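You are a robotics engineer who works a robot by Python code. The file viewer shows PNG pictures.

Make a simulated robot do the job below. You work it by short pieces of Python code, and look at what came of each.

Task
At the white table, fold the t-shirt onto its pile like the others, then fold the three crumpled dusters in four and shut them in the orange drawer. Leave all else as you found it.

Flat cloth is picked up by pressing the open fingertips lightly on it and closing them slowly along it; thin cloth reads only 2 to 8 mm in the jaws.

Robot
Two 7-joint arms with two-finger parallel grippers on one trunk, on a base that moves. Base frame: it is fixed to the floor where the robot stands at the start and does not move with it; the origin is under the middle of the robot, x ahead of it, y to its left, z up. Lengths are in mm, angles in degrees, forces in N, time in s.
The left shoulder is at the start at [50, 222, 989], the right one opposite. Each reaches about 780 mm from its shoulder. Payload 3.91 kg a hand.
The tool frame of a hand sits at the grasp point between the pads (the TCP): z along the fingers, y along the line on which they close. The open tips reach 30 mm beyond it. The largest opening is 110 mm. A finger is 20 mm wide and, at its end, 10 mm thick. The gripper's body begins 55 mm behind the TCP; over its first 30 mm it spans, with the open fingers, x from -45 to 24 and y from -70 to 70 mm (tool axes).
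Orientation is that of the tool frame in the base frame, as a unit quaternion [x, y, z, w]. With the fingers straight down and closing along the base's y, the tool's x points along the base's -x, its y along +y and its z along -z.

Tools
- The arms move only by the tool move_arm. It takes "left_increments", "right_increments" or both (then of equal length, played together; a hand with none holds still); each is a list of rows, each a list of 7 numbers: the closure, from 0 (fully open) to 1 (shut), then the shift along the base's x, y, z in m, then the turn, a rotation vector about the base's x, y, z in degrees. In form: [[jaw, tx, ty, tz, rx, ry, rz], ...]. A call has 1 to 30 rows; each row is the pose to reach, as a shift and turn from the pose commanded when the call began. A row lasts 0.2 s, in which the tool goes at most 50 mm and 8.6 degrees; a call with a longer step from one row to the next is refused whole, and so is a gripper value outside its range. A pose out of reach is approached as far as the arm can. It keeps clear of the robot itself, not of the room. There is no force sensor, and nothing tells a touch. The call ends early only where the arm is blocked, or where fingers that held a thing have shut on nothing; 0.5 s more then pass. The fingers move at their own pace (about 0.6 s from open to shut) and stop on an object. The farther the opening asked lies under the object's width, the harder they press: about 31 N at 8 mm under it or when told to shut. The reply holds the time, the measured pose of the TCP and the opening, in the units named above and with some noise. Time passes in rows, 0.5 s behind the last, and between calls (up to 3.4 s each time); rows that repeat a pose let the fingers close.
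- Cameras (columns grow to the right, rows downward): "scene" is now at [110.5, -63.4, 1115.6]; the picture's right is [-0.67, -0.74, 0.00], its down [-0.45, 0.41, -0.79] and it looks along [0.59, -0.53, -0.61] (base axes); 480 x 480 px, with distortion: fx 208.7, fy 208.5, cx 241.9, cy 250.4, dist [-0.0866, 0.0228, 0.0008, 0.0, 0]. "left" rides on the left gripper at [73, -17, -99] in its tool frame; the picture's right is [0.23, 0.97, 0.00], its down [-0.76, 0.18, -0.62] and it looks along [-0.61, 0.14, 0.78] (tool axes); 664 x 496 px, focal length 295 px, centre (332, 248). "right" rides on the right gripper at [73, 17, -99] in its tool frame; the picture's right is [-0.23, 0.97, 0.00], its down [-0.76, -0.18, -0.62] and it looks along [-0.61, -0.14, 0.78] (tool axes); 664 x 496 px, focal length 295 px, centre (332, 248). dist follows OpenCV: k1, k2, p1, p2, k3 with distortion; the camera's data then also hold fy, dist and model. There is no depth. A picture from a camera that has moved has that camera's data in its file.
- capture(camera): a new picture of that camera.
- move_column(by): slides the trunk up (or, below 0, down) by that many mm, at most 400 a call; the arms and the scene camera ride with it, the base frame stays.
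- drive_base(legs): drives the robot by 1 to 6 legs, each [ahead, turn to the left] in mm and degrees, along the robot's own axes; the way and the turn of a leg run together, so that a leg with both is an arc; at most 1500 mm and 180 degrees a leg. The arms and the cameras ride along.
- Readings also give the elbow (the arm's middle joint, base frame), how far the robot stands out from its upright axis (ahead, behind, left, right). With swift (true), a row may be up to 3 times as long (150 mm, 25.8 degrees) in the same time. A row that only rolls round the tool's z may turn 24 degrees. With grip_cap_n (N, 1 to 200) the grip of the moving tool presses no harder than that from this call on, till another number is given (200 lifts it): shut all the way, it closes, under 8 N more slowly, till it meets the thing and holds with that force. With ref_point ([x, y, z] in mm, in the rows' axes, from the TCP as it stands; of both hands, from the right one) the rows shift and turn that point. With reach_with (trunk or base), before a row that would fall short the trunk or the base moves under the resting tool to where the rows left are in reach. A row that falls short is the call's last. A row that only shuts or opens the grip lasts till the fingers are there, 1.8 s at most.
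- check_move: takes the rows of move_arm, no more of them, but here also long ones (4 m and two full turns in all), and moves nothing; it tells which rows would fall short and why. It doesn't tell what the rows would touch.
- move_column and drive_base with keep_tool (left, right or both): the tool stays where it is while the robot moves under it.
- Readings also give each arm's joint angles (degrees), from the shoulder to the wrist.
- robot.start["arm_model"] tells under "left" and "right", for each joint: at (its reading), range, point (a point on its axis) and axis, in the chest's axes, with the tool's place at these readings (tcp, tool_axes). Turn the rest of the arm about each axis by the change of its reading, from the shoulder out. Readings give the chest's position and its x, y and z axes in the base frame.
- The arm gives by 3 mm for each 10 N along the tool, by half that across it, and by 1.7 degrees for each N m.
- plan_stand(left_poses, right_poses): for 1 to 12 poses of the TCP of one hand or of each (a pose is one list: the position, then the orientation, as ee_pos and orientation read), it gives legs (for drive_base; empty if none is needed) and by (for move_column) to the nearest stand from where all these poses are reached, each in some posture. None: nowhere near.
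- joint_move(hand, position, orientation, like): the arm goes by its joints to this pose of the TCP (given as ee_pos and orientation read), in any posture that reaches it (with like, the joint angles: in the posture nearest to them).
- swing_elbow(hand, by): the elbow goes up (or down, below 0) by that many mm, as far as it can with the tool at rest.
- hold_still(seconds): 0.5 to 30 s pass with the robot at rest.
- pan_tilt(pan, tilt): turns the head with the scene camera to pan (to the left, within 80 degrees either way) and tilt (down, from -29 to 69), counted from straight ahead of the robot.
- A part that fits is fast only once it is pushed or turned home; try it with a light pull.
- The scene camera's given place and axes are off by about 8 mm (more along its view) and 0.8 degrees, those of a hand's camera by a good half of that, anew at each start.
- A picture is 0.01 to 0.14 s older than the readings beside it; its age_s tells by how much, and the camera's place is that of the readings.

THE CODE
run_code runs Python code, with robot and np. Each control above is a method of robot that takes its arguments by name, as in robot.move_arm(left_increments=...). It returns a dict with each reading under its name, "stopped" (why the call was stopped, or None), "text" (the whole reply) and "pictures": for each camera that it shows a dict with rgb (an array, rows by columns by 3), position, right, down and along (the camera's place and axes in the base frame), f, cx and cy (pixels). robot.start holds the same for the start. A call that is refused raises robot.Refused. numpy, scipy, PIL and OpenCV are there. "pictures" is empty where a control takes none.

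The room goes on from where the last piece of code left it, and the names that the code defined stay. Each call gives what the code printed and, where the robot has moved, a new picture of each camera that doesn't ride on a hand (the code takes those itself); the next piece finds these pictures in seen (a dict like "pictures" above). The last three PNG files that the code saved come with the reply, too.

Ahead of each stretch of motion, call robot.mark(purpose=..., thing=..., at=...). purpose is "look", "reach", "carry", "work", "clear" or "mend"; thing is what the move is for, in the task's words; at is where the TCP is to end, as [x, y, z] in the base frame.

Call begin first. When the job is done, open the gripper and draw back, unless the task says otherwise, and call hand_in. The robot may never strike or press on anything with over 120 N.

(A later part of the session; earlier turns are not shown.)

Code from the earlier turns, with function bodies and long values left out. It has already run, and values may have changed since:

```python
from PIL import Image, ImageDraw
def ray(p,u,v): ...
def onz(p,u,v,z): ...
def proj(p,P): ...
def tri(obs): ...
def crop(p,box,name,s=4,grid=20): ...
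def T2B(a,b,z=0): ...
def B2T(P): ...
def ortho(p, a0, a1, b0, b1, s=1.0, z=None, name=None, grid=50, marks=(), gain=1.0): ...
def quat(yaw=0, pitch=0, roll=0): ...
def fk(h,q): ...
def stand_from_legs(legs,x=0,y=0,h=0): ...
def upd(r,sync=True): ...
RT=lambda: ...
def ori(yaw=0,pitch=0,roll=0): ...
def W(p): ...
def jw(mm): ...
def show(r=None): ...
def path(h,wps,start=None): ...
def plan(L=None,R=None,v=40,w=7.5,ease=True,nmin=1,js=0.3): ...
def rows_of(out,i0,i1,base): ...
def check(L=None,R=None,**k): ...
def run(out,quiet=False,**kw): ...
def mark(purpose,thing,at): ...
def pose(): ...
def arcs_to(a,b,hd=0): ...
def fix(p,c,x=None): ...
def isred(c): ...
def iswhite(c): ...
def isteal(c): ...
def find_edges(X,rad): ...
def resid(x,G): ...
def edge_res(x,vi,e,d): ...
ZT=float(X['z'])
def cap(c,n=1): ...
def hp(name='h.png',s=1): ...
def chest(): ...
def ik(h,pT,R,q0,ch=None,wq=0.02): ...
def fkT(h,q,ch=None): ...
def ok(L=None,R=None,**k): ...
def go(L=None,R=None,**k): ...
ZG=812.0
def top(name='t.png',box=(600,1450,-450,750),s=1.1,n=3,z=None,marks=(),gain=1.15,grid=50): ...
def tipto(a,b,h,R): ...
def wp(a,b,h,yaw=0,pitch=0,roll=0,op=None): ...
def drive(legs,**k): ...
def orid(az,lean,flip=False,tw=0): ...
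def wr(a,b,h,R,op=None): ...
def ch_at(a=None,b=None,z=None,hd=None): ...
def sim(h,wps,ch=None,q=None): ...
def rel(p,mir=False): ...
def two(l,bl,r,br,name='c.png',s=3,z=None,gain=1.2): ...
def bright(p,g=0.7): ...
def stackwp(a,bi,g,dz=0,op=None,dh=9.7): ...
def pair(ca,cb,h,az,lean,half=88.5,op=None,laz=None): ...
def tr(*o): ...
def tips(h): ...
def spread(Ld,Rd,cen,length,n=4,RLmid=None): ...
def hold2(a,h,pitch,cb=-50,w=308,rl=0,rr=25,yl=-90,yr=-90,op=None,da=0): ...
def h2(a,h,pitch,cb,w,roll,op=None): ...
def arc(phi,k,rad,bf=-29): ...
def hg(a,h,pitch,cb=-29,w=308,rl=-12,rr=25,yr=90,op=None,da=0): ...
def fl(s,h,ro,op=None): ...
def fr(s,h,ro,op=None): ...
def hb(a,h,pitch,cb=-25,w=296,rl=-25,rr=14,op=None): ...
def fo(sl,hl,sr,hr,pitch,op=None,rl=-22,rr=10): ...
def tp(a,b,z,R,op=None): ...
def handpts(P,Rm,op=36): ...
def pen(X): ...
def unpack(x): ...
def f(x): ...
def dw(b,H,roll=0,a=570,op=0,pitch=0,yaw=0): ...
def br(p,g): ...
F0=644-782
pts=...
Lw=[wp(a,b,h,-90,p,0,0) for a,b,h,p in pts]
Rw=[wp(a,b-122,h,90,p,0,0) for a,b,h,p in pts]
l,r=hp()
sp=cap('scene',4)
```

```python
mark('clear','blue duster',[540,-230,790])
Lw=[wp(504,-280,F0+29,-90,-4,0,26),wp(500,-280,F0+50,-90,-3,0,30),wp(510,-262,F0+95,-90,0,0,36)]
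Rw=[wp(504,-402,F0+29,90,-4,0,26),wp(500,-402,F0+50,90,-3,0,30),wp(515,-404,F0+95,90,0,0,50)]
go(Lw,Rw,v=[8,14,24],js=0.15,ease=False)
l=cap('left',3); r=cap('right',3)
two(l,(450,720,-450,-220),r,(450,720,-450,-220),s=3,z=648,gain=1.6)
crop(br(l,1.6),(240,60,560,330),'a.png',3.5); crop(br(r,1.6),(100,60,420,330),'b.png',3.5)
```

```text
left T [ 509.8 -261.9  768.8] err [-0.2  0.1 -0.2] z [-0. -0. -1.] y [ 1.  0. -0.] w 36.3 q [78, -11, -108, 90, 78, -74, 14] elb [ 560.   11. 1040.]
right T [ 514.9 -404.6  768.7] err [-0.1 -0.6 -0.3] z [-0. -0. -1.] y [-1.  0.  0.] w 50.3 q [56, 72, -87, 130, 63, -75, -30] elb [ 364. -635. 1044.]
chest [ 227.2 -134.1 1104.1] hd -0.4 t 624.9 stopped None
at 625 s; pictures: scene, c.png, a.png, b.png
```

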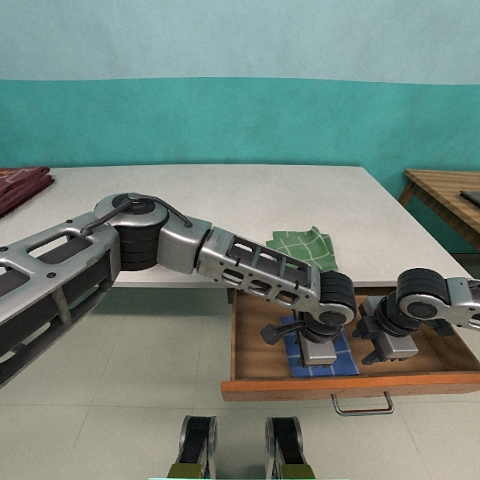

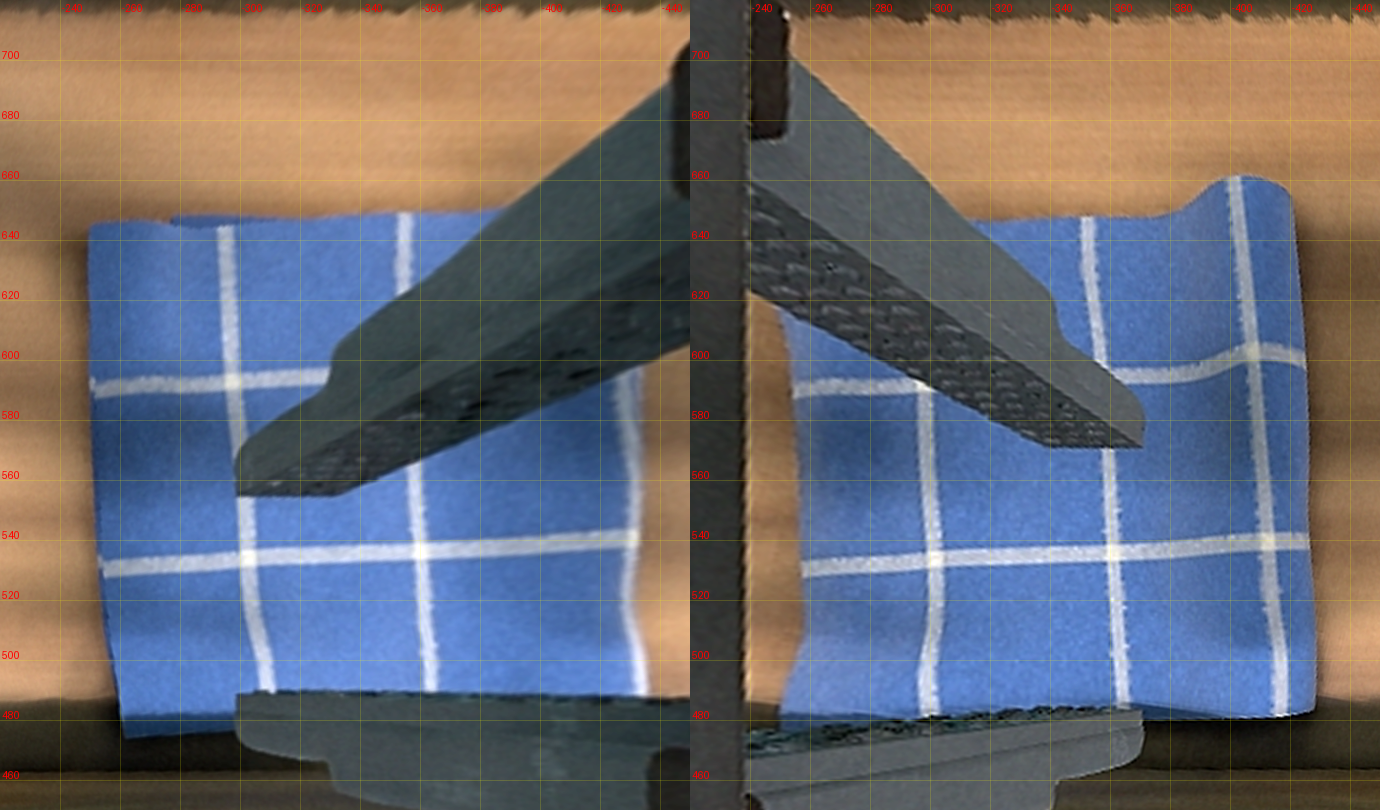

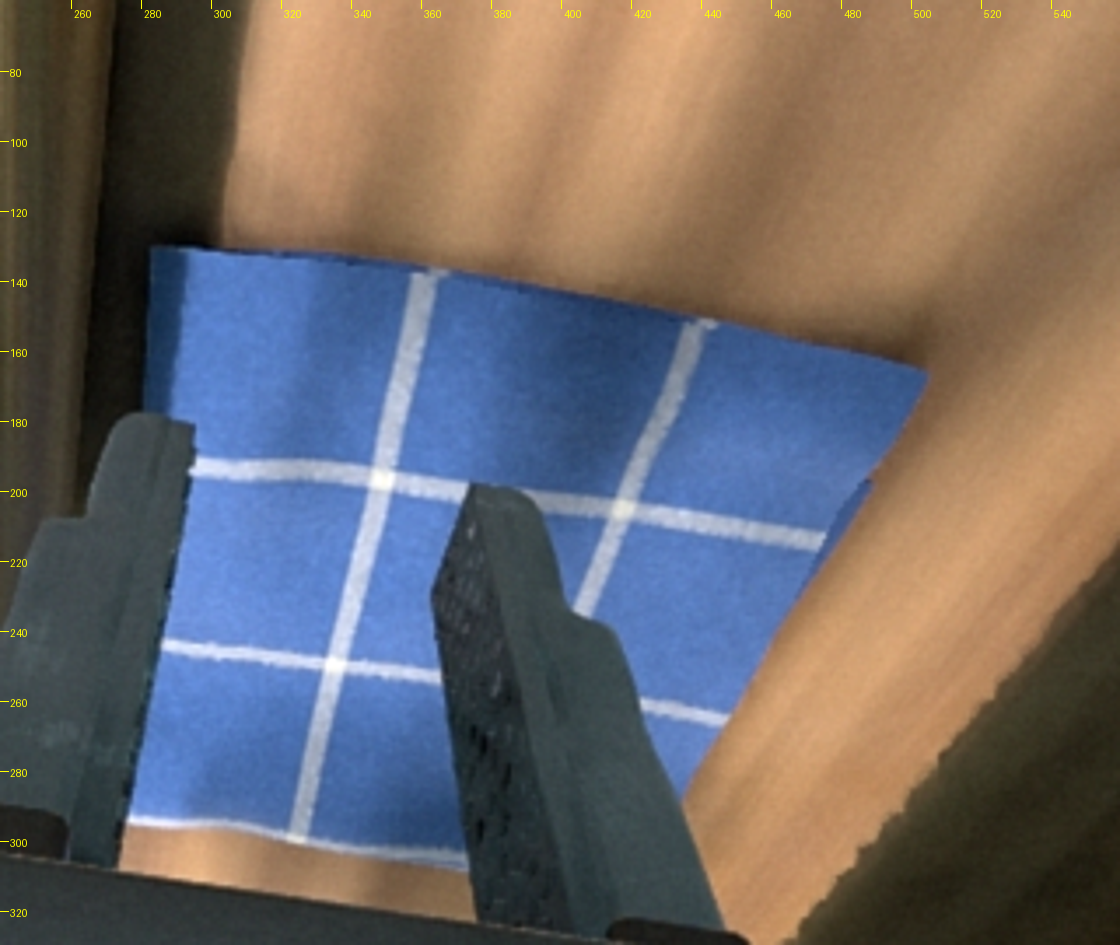

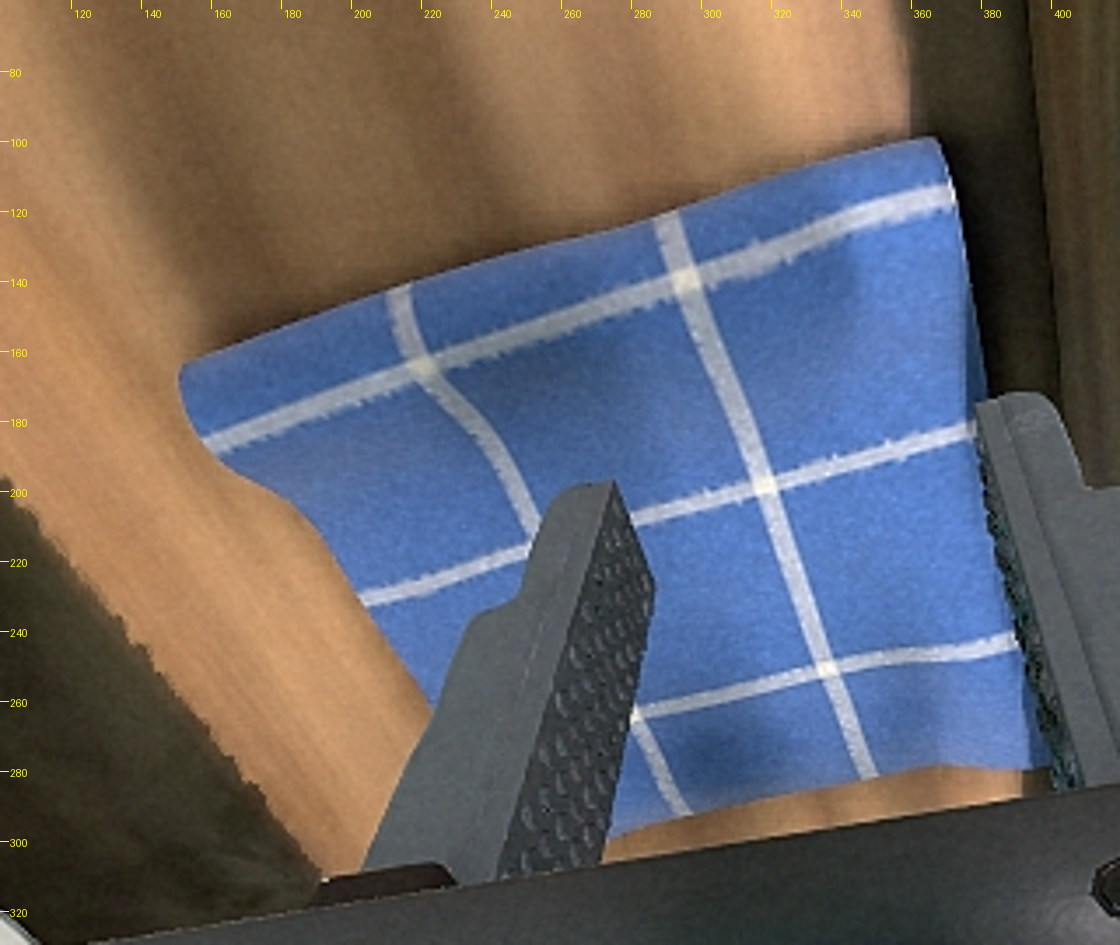

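```python
tr((l,349,197),(r,338,250)); tr((l,336,250),(r,318,198))
def fw(a,b,z,yaw,p=0,ro=0,op=None): return wp(a,b,z-782,yaw,p,ro,op)
sim('right',[fw(565,-365,680,90),fw(565,-365,646,90),fw(565,-592,646,90),fw(570,-560,800,90),fw(600,-450,900,90)])
sim('left',[fw(500,-230,780,-90),fw(420,-170,780,-90,0),fw(415,-160,715,-90,8),fw(540,-160,708,-90,25),fw(670,-160,700,-90,45),fw(600,-140,760,-90,35),fw(580,-60,900,-90,10)])
```

```text
[ 533. -303. -133.] [[-1.6, -0.4], [-1.4, 0.4]]
[ 536. -361. -135.] [[-0.6, -0.2], [-0.7, 0.2]]
right [ 565. -365.  710.] [ 54  56 -89 114  59 -72 -29] err 0.0 elb [ 420. -595.  998.] wr [ 565. -365.  900.]
right [ 565. -365.  676.] [ 51  54 -90 108  56 -68 -29] err 0.0 elb [ 422. -587.  983.] wr [ 565. -365.  866.]
right [ 565. -592.  676.] [ 49  76 -87  90  78 -53 -73] err 0.0 elb [ 343. -641. 1044.] wr [ 565. -592.  866.]
right [ 570. -560.  830.] [ 61  87 -76 110  83 -76 -67] err 0.0 elb [ 306. -653. 1091.] wr [ 570. -560. 1020.]
right [ 600. -450.  930.] [ 76  72 -70 118  89 -97 -46] err 0.0 elb [ 381. -635. 1083.] wr [ 600. -450. 1120.]
left [ 500. -230.  810.] [  84   -5 -105  102   81  -77   19] err 0.0 elb [ 571.   42. 1066.] wr [ 500. -230. 1000.]
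left [ 420. -170.  810.] [  83    0 -108  124   73  -79   37] err 0.0 elb [ 573.   67. 1060.] wr [ 420. -170. 1000.]
left [ 411. -160.  745.] [  76   -4 -121  122   56  -80   46] err 0.0 elb [ 563.   49. 1022.] wr [ 384. -160.  933.]
left [ 527. -160.  735.] [  82   -2 -125  113   45  -77   41] err 0.0 elb [ 571.   59. 1049.] wr [ 447. -160.  907.]
left [ 649. -160.  721.] [  81   -4 -133   96   30  -74   42] err 0.0 elb [ 569.   50. 1046.] wr [ 514. -160.  856.]
left [ 583. -140.  785.] [  90    2 -125  117   42  -79   41] err 0.0 elb [ 577.   81. 1095.] wr [ 474. -140.  940.]
left [575. -60. 930.] [ 104   32 -101  126   87  -81    5] err 0.0 elb [ 537.  225. 1163.] wr [ 542.  -60. 1117.]
at 625 s; pictures: none, as the robot has not moved
```

```python
mark('reach','blue duster',[565,-362,676])
Lw=[fw(480,-215,785,-90,0,0,20),fw(420,-168,780,-90,2,0,0),fw(414,-162,750,-90,6,0,0)]
Rw=[fw(545,-380,700,90,0,0,85),fw(565,-364,660,90,0,0,95),fw(565,-362,645.5,90,0,0,95)]
rr=go(Lw,Rw,v=[32,28,10],ease=False)
l,r=hp()
```

```text
left T [ 410.9 -161.8  779.9] err [0.  0.2 0.1] z [ 0.1   0.   -0.99] y [0.99 0.   0.1 ] w 0.0 q [81, -3, -116, 125, 63, -79, 45] elb [ 570.   50. 1050.]
right T [ 565.9 -362.3  676.9] err [ 0.9 -0.3  1.4] z [ 0. -0. -1.] y [-1. -0. -0.] w 92.8 q [52, 54, -92, 108, 56, -68, -28] elb [ 425. -585.  985.]
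chest [ 226.9 -133.8 1104.8] hd -0.4 t 627.5 stopped None
at 628 s; pictures: scene, h.png
```

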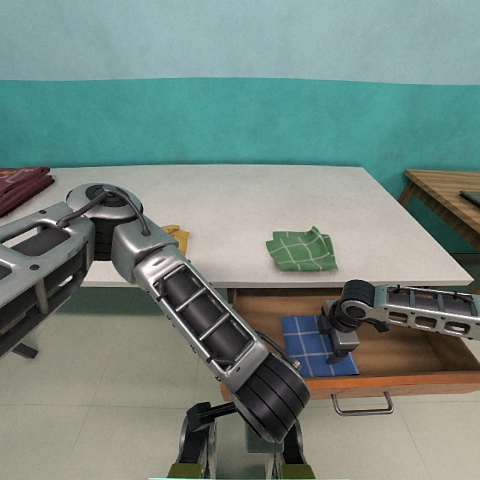

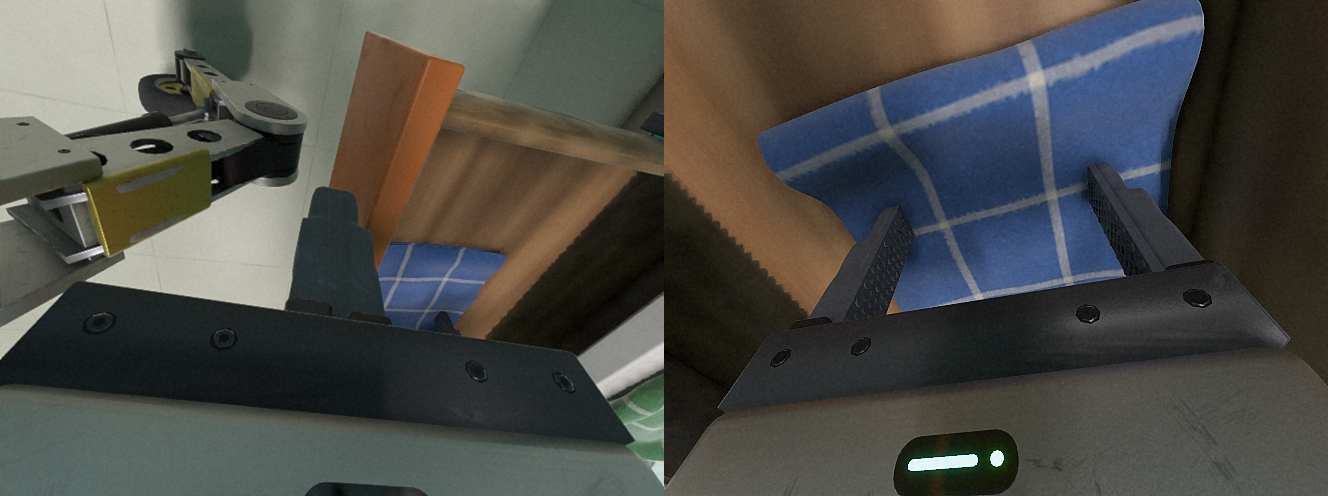

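```python
mark('carry','blue duster',[567,-586,676])
go(None,[fw(567,-586,645.7,90,0,0,95)],v=24,quiet=True)
mark('clear','blue duster',[600,-450,930])
go([fw(414,-162,750,-90,6,0,0),fw(414,-161,735,-90,7,0,0),fw(415,-160,715,-90,8,0,0)],[fw(567,-584,680,90,0,0,95),fw(572,-545,810,90,0,0,70),fw(590,-440,900,90,0,0,45)],v=[20,40,40])
sp=cap('scene',5); crop(br(sp,1.3),(300,270,480,400),'s.png',7)
l,r=hp()
```

```text
left T [ 410.7 -160.5  744.5] err [-0.1 -0.5 -0.2] z [ 0.14  0.   -0.99] y [ 0.99 -0.    0.14] w 0.0 q [77, -5, -122, 122, 56, -78, 46] elb [ 564.   44. 1030.]
right T [ 590.4 -440.   929.7] err [ 0.4 -0.  -0.3] z [ 0. -0. -1.] y [-1.  0. -0.] w 44.9 q [75, 72, -70, 121, 88, -97, -43] elb [ 380. -635. 1085.]
chest [ 227.2 -134.1 1106.7] hd -0.4 t 633.2 stopped None
at 633 s; pictures: scene, s.png, h.png
```

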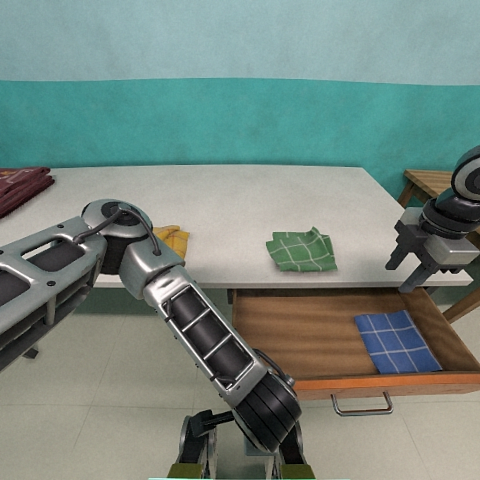

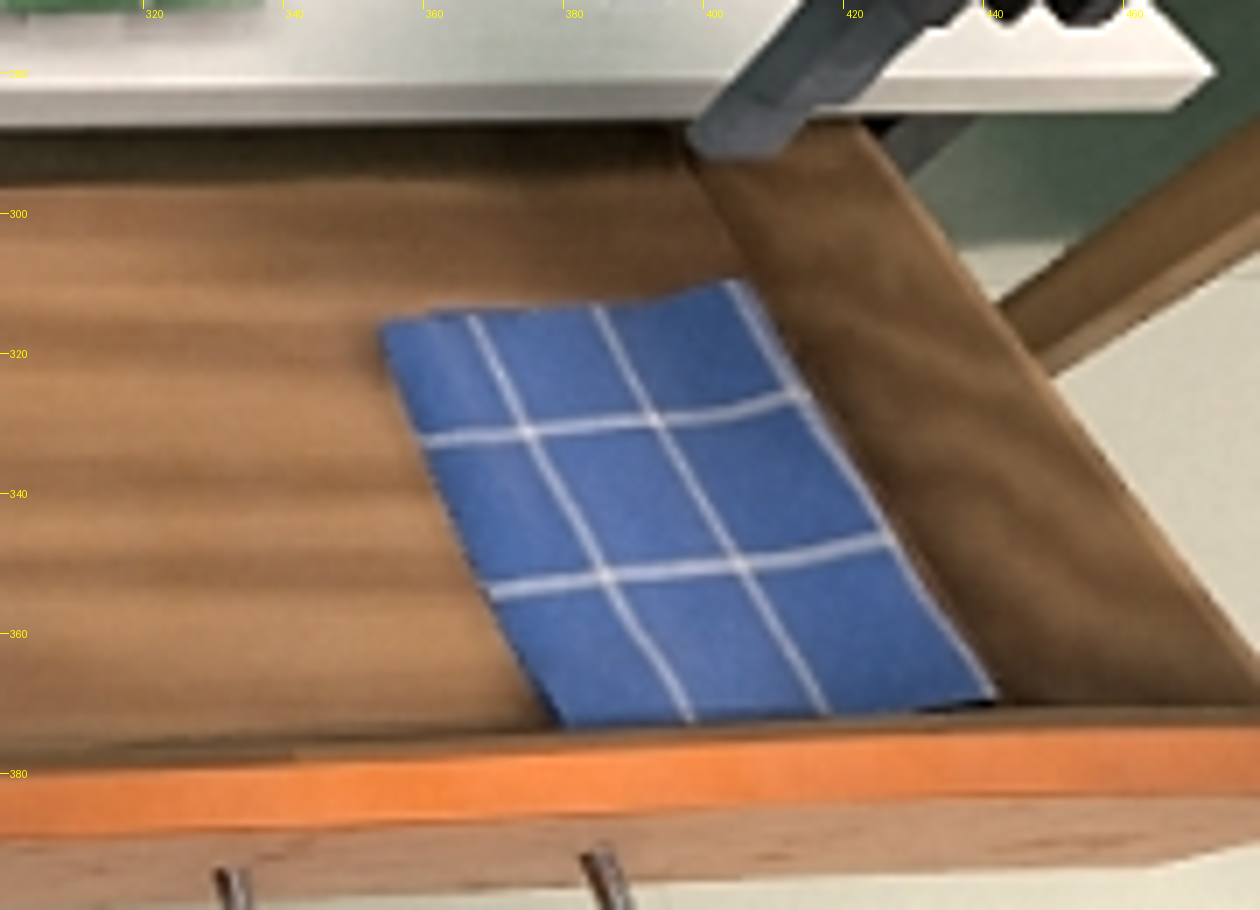

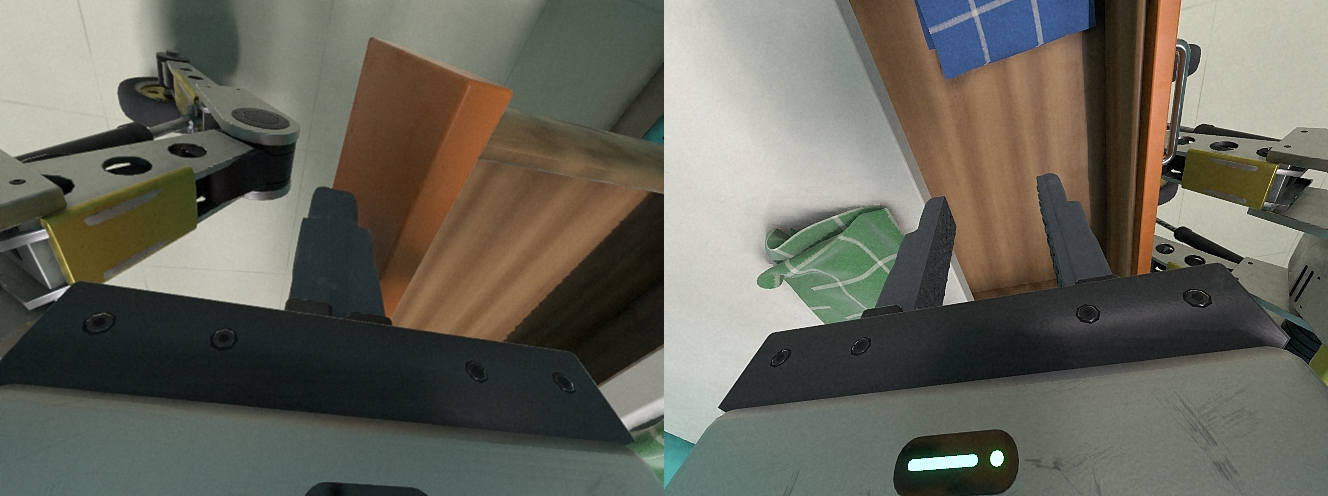

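```python
mark('mend','orange drawer',[649,-160,721])
Lw=[fw(440,-160,713,-90,10,0,0),fw(545,-160,707,-90,27,0,0),fw(650,-160,701,-90,44,0,0),fw(671,-160,700,-90,45,0,0)]
go(Lw,None,v=[16,26,26,10])
l=cap('left',2); Image.fromarray(l['rgb']).save('a.png')
mark('clear','orange drawer',[600,-40,930])
Lw=[fw(625,-155,725,-90,42,0,0),fw(590,-120,800,-90,28,0,20),fw(600,-40,900,-90,8,0,40)]
Rw=[fw(592,-425,902,65,0,0,45),fw(596,-395,905,30,0,0,42),fw(600,-350,905,-10,0,0,40)]
go(Lw,Rw,v=[25,40,40])
mark('reach','green duster',[793,-350,935])
drive([[193,0.3]])
l,r=hp()
sp=top(box=(640,1000,-500,300),s=1.6,n=4)
```

```text
left T [ 648.9 -160.7  722.2] err [-0.9 -0.7  1. ] z [ 0.71  0.   -0.71] y [0.71 0.   0.71] w 0.0 q [77, -1, -128, 95, 27, -76, 37] elb [ 566.   65. 1029.]
right T [ 589.8 -440.2  929.8] err [-0.2 -0.2 -0.2] z [ 0. -0. -1.] y [-1.  0. -0.] w 44.9 q [78, 73, -74, 121, 89, -96, -43] elb [ 379. -636. 1089.]
chest [ 226.9 -133.9 1105.2] hd -0.4 t 636.2 stopped None
left T [596.4 -40.5 930. ] err [ 0.6 -0.5  0.3] z [ 0.14 -0.   -0.99] y [ 0.99 -0.    0.14] w 41.0 q [103, 36, -102, 122, 90, -80, -3] elb [ 528.  243. 1160.]
right T [ 600.4 -350.1  934.6] err [ 0.4 -0.1 -0.4] z [ 0. -0. -1.] y [ 0.17  0.99 -0.  ] w 41.7 q [80, 56, -74, 120, 89, -100, 73] elb [ 454. -594. 1077.]
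chest [ 227.2 -134.1 1104.5] hd -0.4 t 639.8 stopped None
left T [797.2 -40.2 929.6] err [0. 0. 0.] z [ 0.14 -0.   -0.99] y [0.99 0.   0.14] w 41.0 q [103, 35, -102, 122, 89, -80, -3] elb [ 728.  242. 1160.]
right T [ 803.2 -349.7  934.6] err [0. 0. 0.] z [-0. -0. -1.] y [ 0.17  0.99 -0.  ] w 41.7 q [80, 56, -74, 120, 89, -100, 73] elb [ 657. -594. 1077.]
chest [ 429.1 -135.2 1104.5] hd -0.2 t 641.7 stopped None
at 642 s; pictures: scene, a.png, h.png, t.png
```

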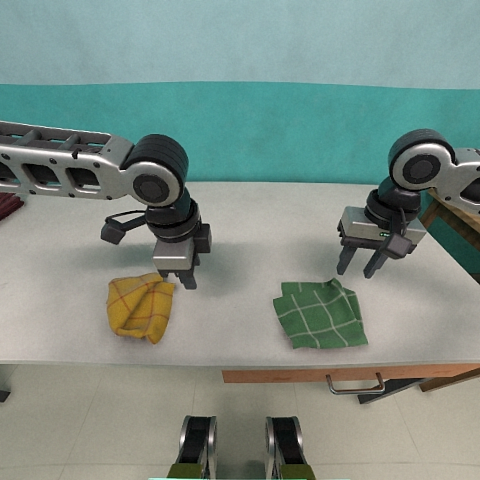

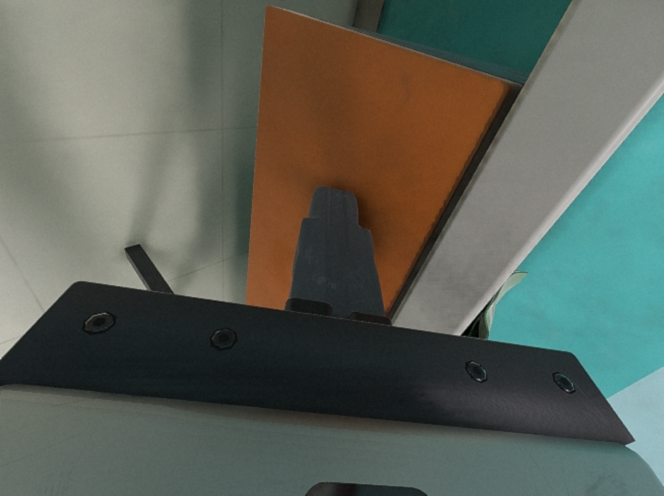

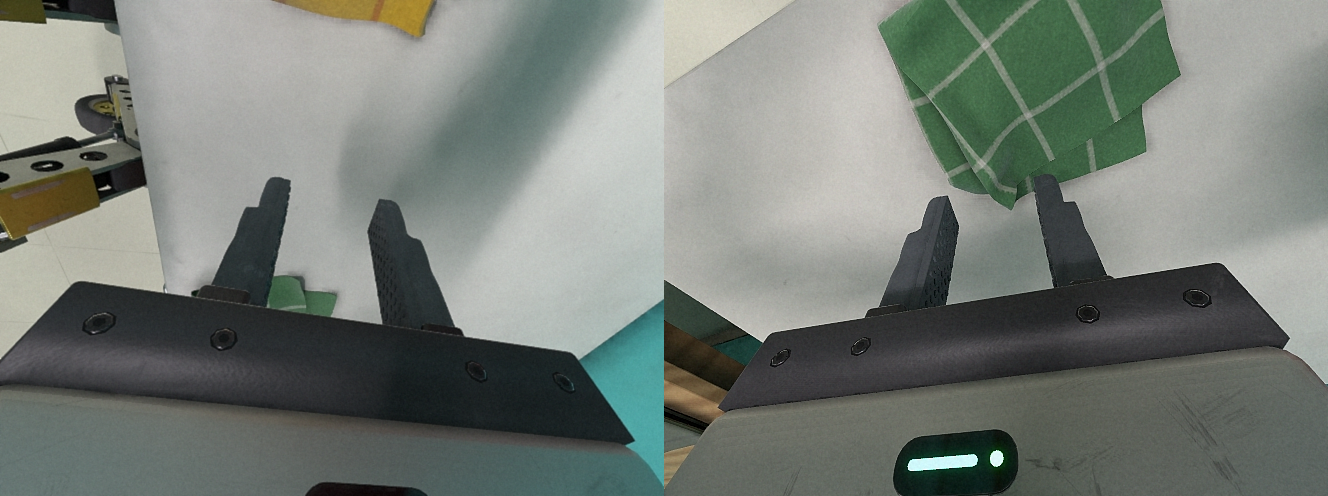

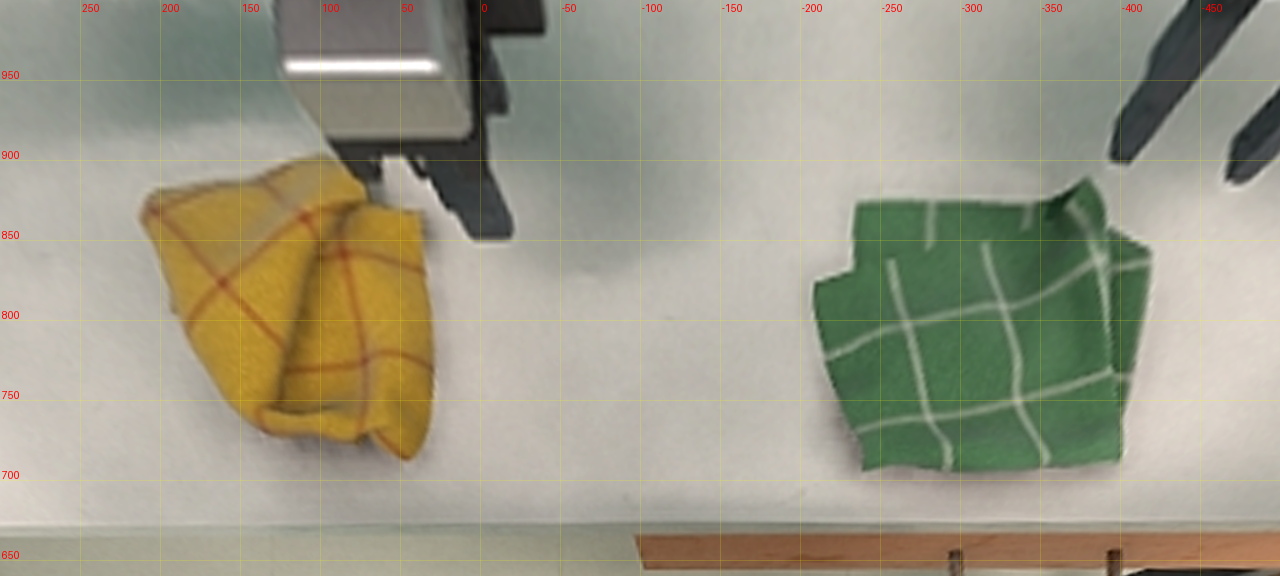

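```python
mark('mend','green duster',[814,-223,ZG+25])
Rw=[wp(810,-270,70,-55,0,0,34),wp(814.5,-223,25,-76,-1.5,0,30)]
sim('right',Rw)
go([wp(815,-20,118,-90,5,0,36),wp(830,0,118,-90,2,0,30)],Rw,v=[35,28])
r=cap('right',3)
ortho(r,760,900,-300,-170,6,z=ZT+2,name='a.png',grid=10,gain=1.5)
Image.fromarray(br(r,1.3)['rgb']).save('b.png')
```

```text
right [ 810. -270.  882.] [ 73  41 -77 116  79 -97 128] err 0.0 elb [ 707. -538. 1040.] wr [ 810. -270. 1072.]
right [ 815. -223.  837.] [ 68  31 -79 108  73 -95 151] err 0.0 elb [ 725. -495. 1009.] wr [ 820. -223. 1027.]
left T [828.2  -0.9 930.1] err [-0.7 -0.9  0.1] z [ 0.04 -0.   -1.  ] y [1.   0.   0.04] w 29.6 q [102, 41, -101, 114, 95, -82, -17] elb [ 714.  267. 1150.]
right T [ 814.3 -222.7  837.8] err [-1.   0.3  0.8] z [-0.02 -0.   -1.  ] y [ 0.97  0.24 -0.02] w 29.6 q [70, 31, -81, 109, 74, -94, 152] elb [ 727. -496. 1015.]
chest [ 429.4 -135.1 1104.7] hd -0.2 t 644.7 stopped None
at 645 s; pictures: scene, a.png, b.png
```

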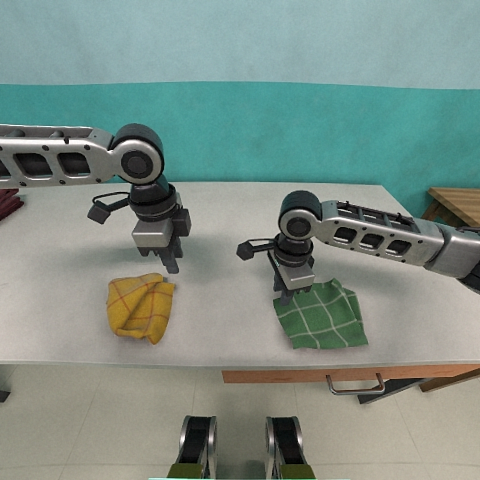

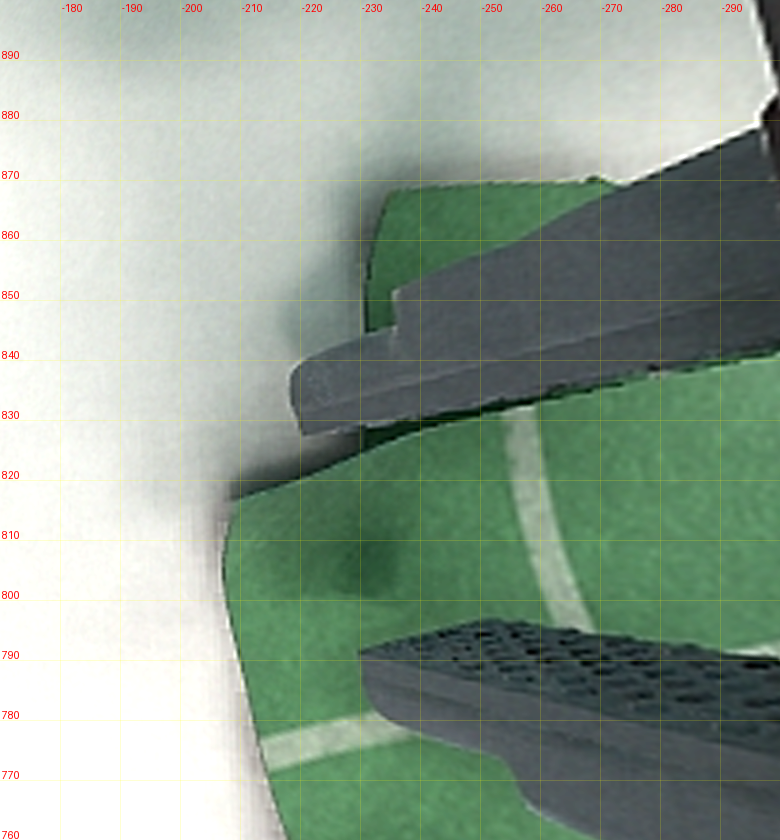

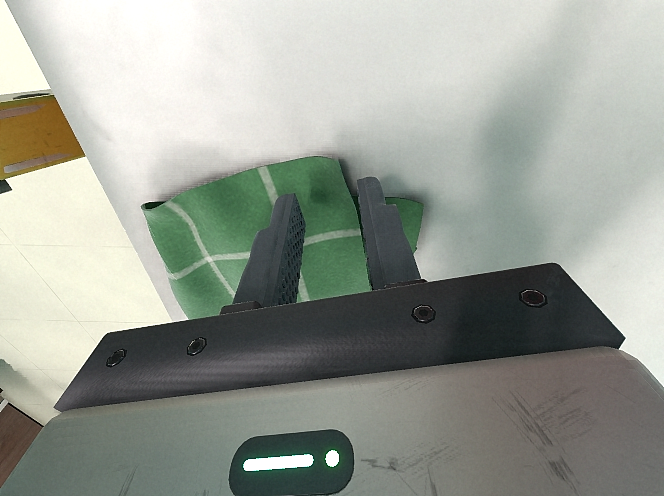

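```python
mark('mend','green duster',[797,-222,ZG-3])
go(None,[wp(811,-220.5,8,-83,-1.5,0,30),wp(811,-220.5,-4,-83,-1.5,0,30)],v=[15,10],ease=False,quiet=True)
rr=go(None,[wp(803.5,-221.4,-3.8,-83,-2.5,0,15),wp(797,-222.2,-3.2,-83,-4,0,0)],js=0.06,ease=False)
go(None,[wp(797,-226,30,-78,-3,0,0)],v=15,ease=False)
r=cap('right',2); Image.fromarray(br(r,1.3)['rgb']).save('b.png')
```

```text
left T [828.1  -0.7 930.1] err [-0.8 -0.7  0.1] z [ 0.04 -0.   -1.  ] y [1.   0.   0.04] w 29.6 q [102, 41, -101, 114, 95, -82, -17] elb [ 714.  267. 1150.]
right T [ 799.5 -221.7  811.8] err [0.4 0.5 3.1] z [-0.06 -0.   -1.  ] y [ 0.99  0.12 -0.06] w 2.0 q [66, 31, -82, 108, 72, -93, 159] elb [ 721. -495.  998.]
chest [ 429.3 -135.1 1104.7] hd -0.2 t 647.1 stopped None
left T [828.4  -0.8 930.2] err [-0.6 -0.8  0.2] z [ 0.04 -0.   -1.  ] y [1.   0.   0.04] w 29.6 q [102, 41, -101, 114, 95, -82, -17] elb [ 714.  267. 1151.]
right T [ 798.1 -226.4  842.4] err [-0.4 -0.4  0.4] z [-0.06  0.   -1.  ] y [ 0.98  0.21 -0.05] w 2.0 q [68, 32, -79, 112, 76, -96, 155] elb [ 723. -502. 1012.]
chest [ 429.5 -135.2 1104.7] hd -0.2 t 648.2 stopped None
at 648 s; pictures: scene, b.png
```

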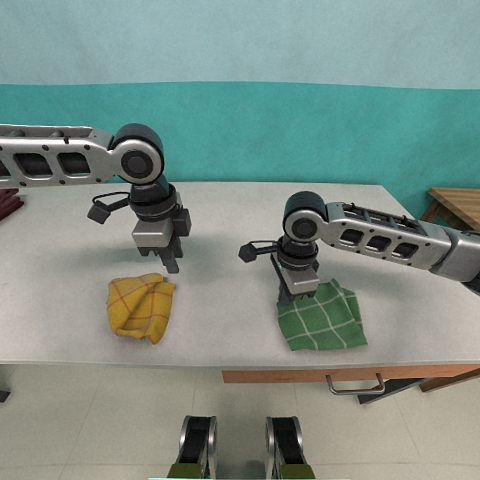

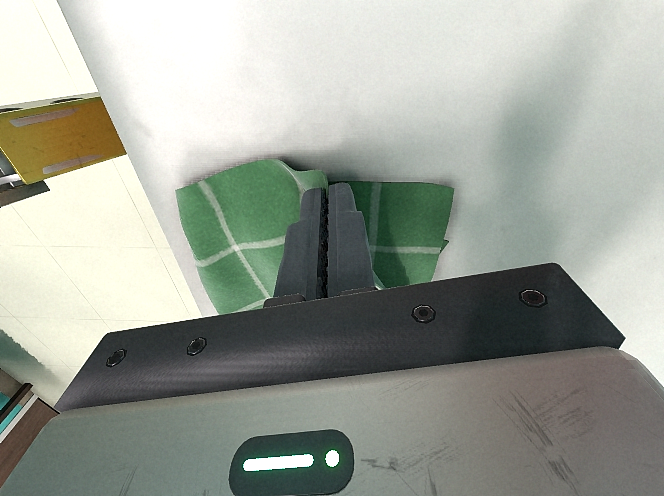

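```python
mark('mend','green duster',[858,-246,ZG+25])
Rw=[wp(775,-275,62,-35,2,4,0),wp(750,-335,68,20,10,10,0),wp(745,-352,66,50,14,14,0),wp(745,-354,66,55,14,15,0)]
Lw=[wp(835,-10,115,-90,2,0,30),wp(850,-70,100,-90,1,0,30),wp(858,-190,55,-90,0,0,30),wp(858,-246,25,-90,-1.5,0,30)]
sim('right',Rw); sim('left',Lw)
go(Lw,Rw,v=[30,35,35,28])
l=cap('left',3)
ortho(l,780,920,-320,-190,6,z=ZT+2,name='a.png',grid=10,gain=1.5)
l,r=hp()
```

```text
right [ 774. -277.  874.] [ 71  48 -78 127  77 -91 112] err 0.0 elb [ 683. -565. 1038.] wr [ 767. -290. 1063.]
right [ 745. -340.  879.] [ 70  71 -79 140  74 -77  48] err 0.0 elb [ 587. -633. 1068.] wr [ 712. -373. 1063.]
right [ 738. -359.  876.] [ 68  81 -81 143  72 -66  12] err 0.0 elb [ 541. -649. 1083.] wr [ 693. -405. 1055.]
right [ 738. -362.  876.] [ 68  82 -81 142  73 -65   5] err 0.0 elb [ 535. -650. 1085.] wr [ 694. -411. 1054.]
left [834. -10. 927.] [ 101   39 -101  112   95  -82  -17] err 0.0 elb [ 721.  257. 1150.] wr [ 827.  -10. 1117.]
left [849. -70. 912.] [  99   26 -101  102   95  -81  -15] err 0.0 elb [ 753.  201. 1142.] wr [ 846.  -70. 1102.]
left [ 858. -190.  867.] [  92    3 -102   81   94  -79  -12] err 0.0 elb [ 778.   82. 1111.] wr [ 858. -190. 1057.]
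left [ 859. -246.  837.] [  87   -9 -102   66   94  -78  -15] err 0.0 elb [ 771.   21. 1086.] wr [ 864. -246. 1027.]
left T [ 858.  -246.2  837.1] err [-0.8 -0.2  0.1] z [-0.02  0.   -1.  ] y [ 1.    0.   -0.02] w 29.6 q [88, -9, -103, 66, 94, -78, -15] elb [ 771.   21. 1087.]
right T [ 737.6 -361.8  876.7] err [-0.4 -0.1  0.6] z [ 0.23  0.26 -0.94] y [-0.83  0.56 -0.05] w 2.0 q [68, 82, -80, 142, 74, -65, 5] elb [ 534. -650. 1085.]
chest [ 429.5 -135.1 1103.7] hd -0.2 t 653.2 stopped None
at 653 s; pictures: scene, a.png, h.png
```

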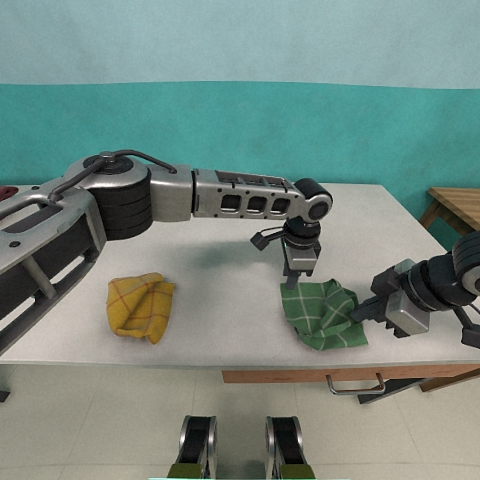

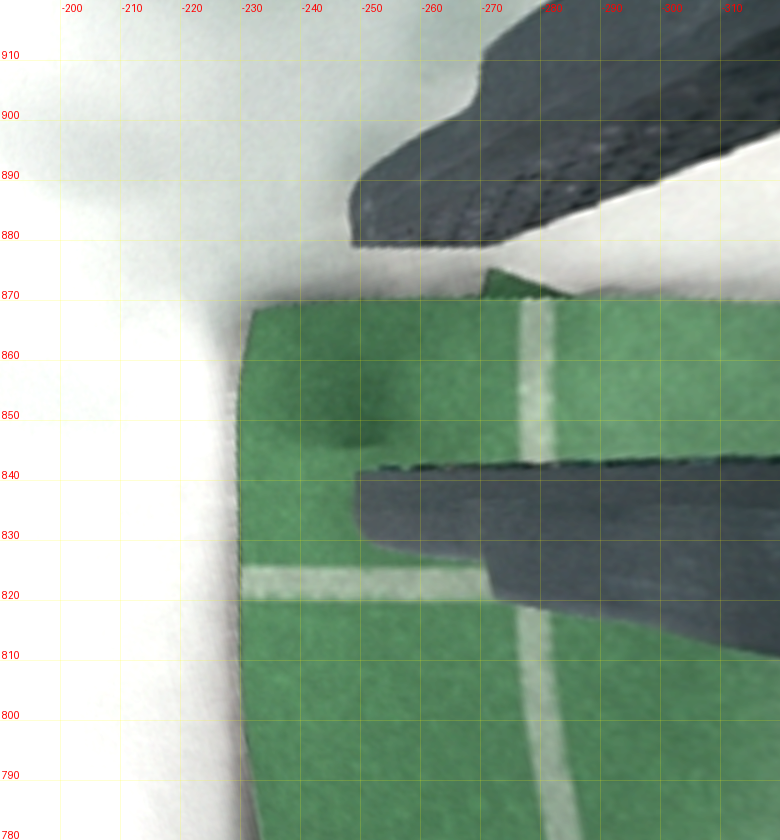

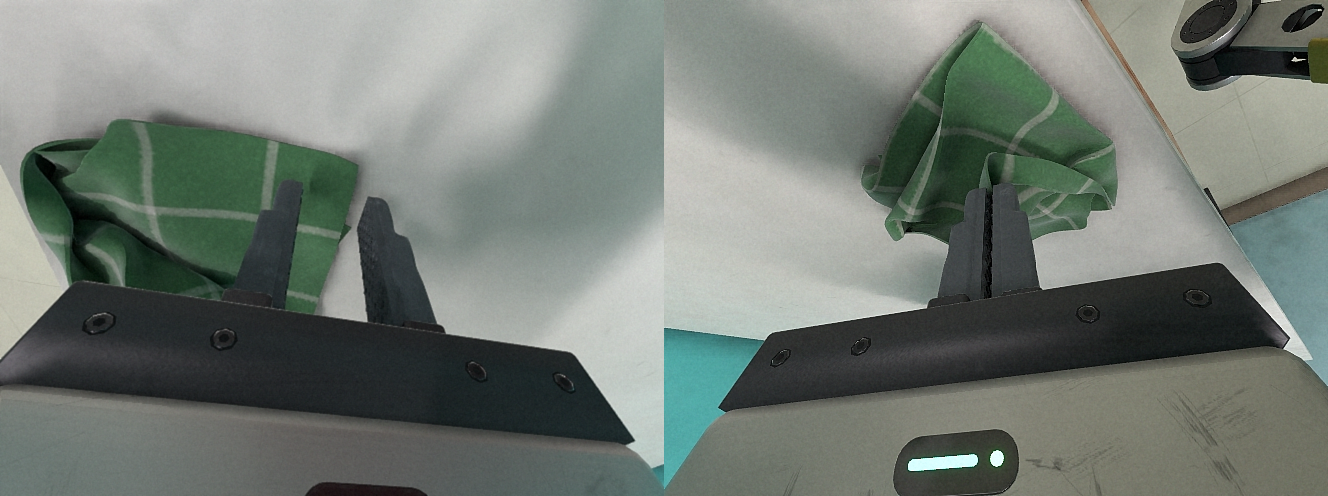

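```python
mark('mend','green duster',[846,-244,ZG-3])
go([wp(860,-244,8,-90,-1.5,0,30),wp(860,-244,-4,-90,-1.5,0,30)],None,v=[15,10],ease=False,quiet=True)
go([wp(852.5,-244,-3.8,-90,-2.5,0,15),wp(846,-244,-3.2,-90,-4,0,0)],None,js=0.06,ease=False)
Lw=[wp(846,-240,25,-90,-2,0,0),wp(850,-170,130,-90,2,0,0),wp(870,-70,250,-90,14,0,0),wp(900,-12,345,-90,26,0,0)]
Rw=[wp(752,-356,75,60,14,14,0),wp(810,-370,150,80,12,8,0),wp(862,-335,255,90,18,2,0),wp(900,-298,345,90,26,0,0)]
sim('left',Lw); sim('right',Rw)
mark('mend','green duster',[900,-12,ZG+345])
go(Lw[:1],Rw[:1],v=14,ease=False)
l,r=hp()
```

```text
left T [ 849.1 -244.3  812.3] err [ 1.  -0.3  3.6] z [-0.06 -0.   -1.  ] y [ 1.   -0.   -0.06] w 2.0 q [84, -9, -103, 65, 93, -78, -16] elb [ 769.   21. 1069.]
right T [ 737.4 -361.7  876.8] err [-0.6  0.1  0.7] z [ 0.23  0.26 -0.94] y [-0.83  0.56 -0.05] w 2.0 q [68, 82, -81, 142, 74, -65, 5] elb [ 534. -650. 1085.]
chest [ 429.2 -135.  1103.7] hd -0.2 t 655.6 stopped None
left [ 847. -240.  837.] [  87   -7 -102   70   93  -79  -13] err 0.0 elb [ 772.   31. 1085.] wr [ 854. -240. 1027.]
left [ 849. -170.  942.] [ 99   8 -96  89  97 -85 -10] err 0.0 elb [ 774.  110. 1150.] wr [ 842. -170. 1132.]
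left [ 863.  -70. 1061.] [112  27 -89 103  98 -93 -14] err 0.0 elb [ 734.  204. 1208.] wr [ 817.  -70. 1245.]
left [ 887.  -12. 1154.] [121  35 -86 101  95 -96 -24] err 0.0 elb [ 698.  242. 1235.] wr [ 804.  -12. 1325.]
right [ 745. -363.  885.] [ 70  81 -80 141  76 -68   0] err 0.0 elb [ 540. -649. 1085.] wr [ 700. -409. 1064.]
right [ 804. -374.  961.] [ 83  70 -73 128  89 -86 -23] err 0.0 elb [ 598. -631. 1095.] wr [ 765. -401. 1145.]
right [ 853. -336. 1066.] [  99   52  -71  115   91 -101  -28] err 0.0 elb [ 672. -582. 1140.] wr [ 794. -343. 1246.]
right [ 887. -298. 1154.] [ 109   39  -70  103   88 -106  -28] err 0.0 elb [ 704. -533. 1189.] wr [ 804. -298. 1325.]
left T [ 846.9 -239.8  837.5] err [-0.2  0.2  0.5] z [-0.04 -0.   -1.  ] y [ 1.   -0.   -0.04] w 2.0 q [88, -7, -103, 70, 94, -78, -13] elb [ 773.   31. 1088.]
right T [ 744.2 -363.5  886.1] err [-0.7 -0.2  0.9] z [ 0.23  0.24 -0.94] y [-0.87  0.49 -0.09] w 2.0 q [70, 81, -79, 142, 76, -68, 0] elb [ 540. -649. 1085.]
chest [ 429.5 -135.2 1103.9] hd -0.2 t 656.7 stopped None
at 657 s; pictures: scene, h.png
```

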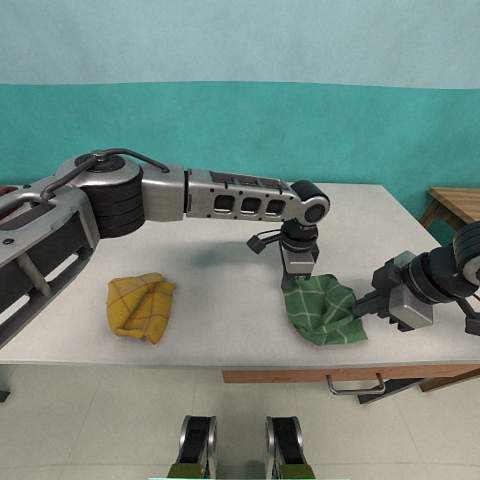

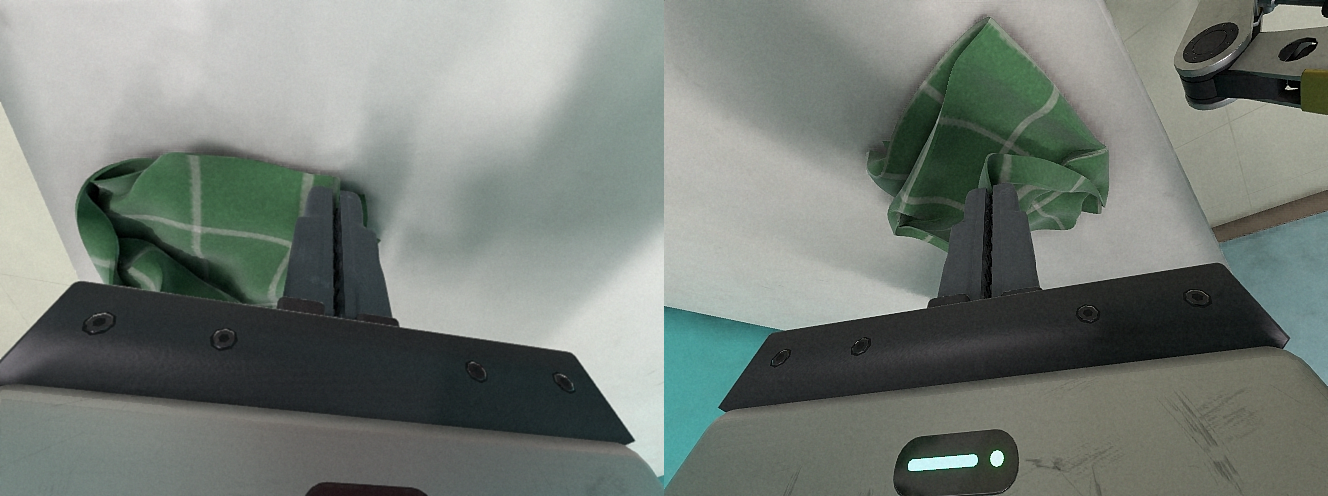

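```python
go(Lw[1:],Rw[1:],v=[30,32,30])
l,r=hp()
sp=cap('scene',5); crop(br(sp,1.3),(130,40,420,330),'s.png',3.5)
```

```text
left T [ 886.2  -11.5 1155. ] err [-0.6  0.5  1. ] z [ 0.44  0.   -0.9 ] y [ 0.9  -0.    0.44] w 2.0 q [123, 35, -88, 101, 96, -95, -24] elb [ 695.  242. 1242.]
right T [ 886.  -297.6 1155.1] err [-0.9  0.4  1.1] z [ 0.44  0.   -0.9 ] y [-0.9   0.   -0.44] w 2.0 q [114, 41, -76, 103, 91, -102, -28] elb [ 695. -537. 1205.]
chest [ 429.5 -135.1 1104.7] hd -0.2 t 660.0 stopped None
at 662 s; pictures: scene, h.png, s.png
```

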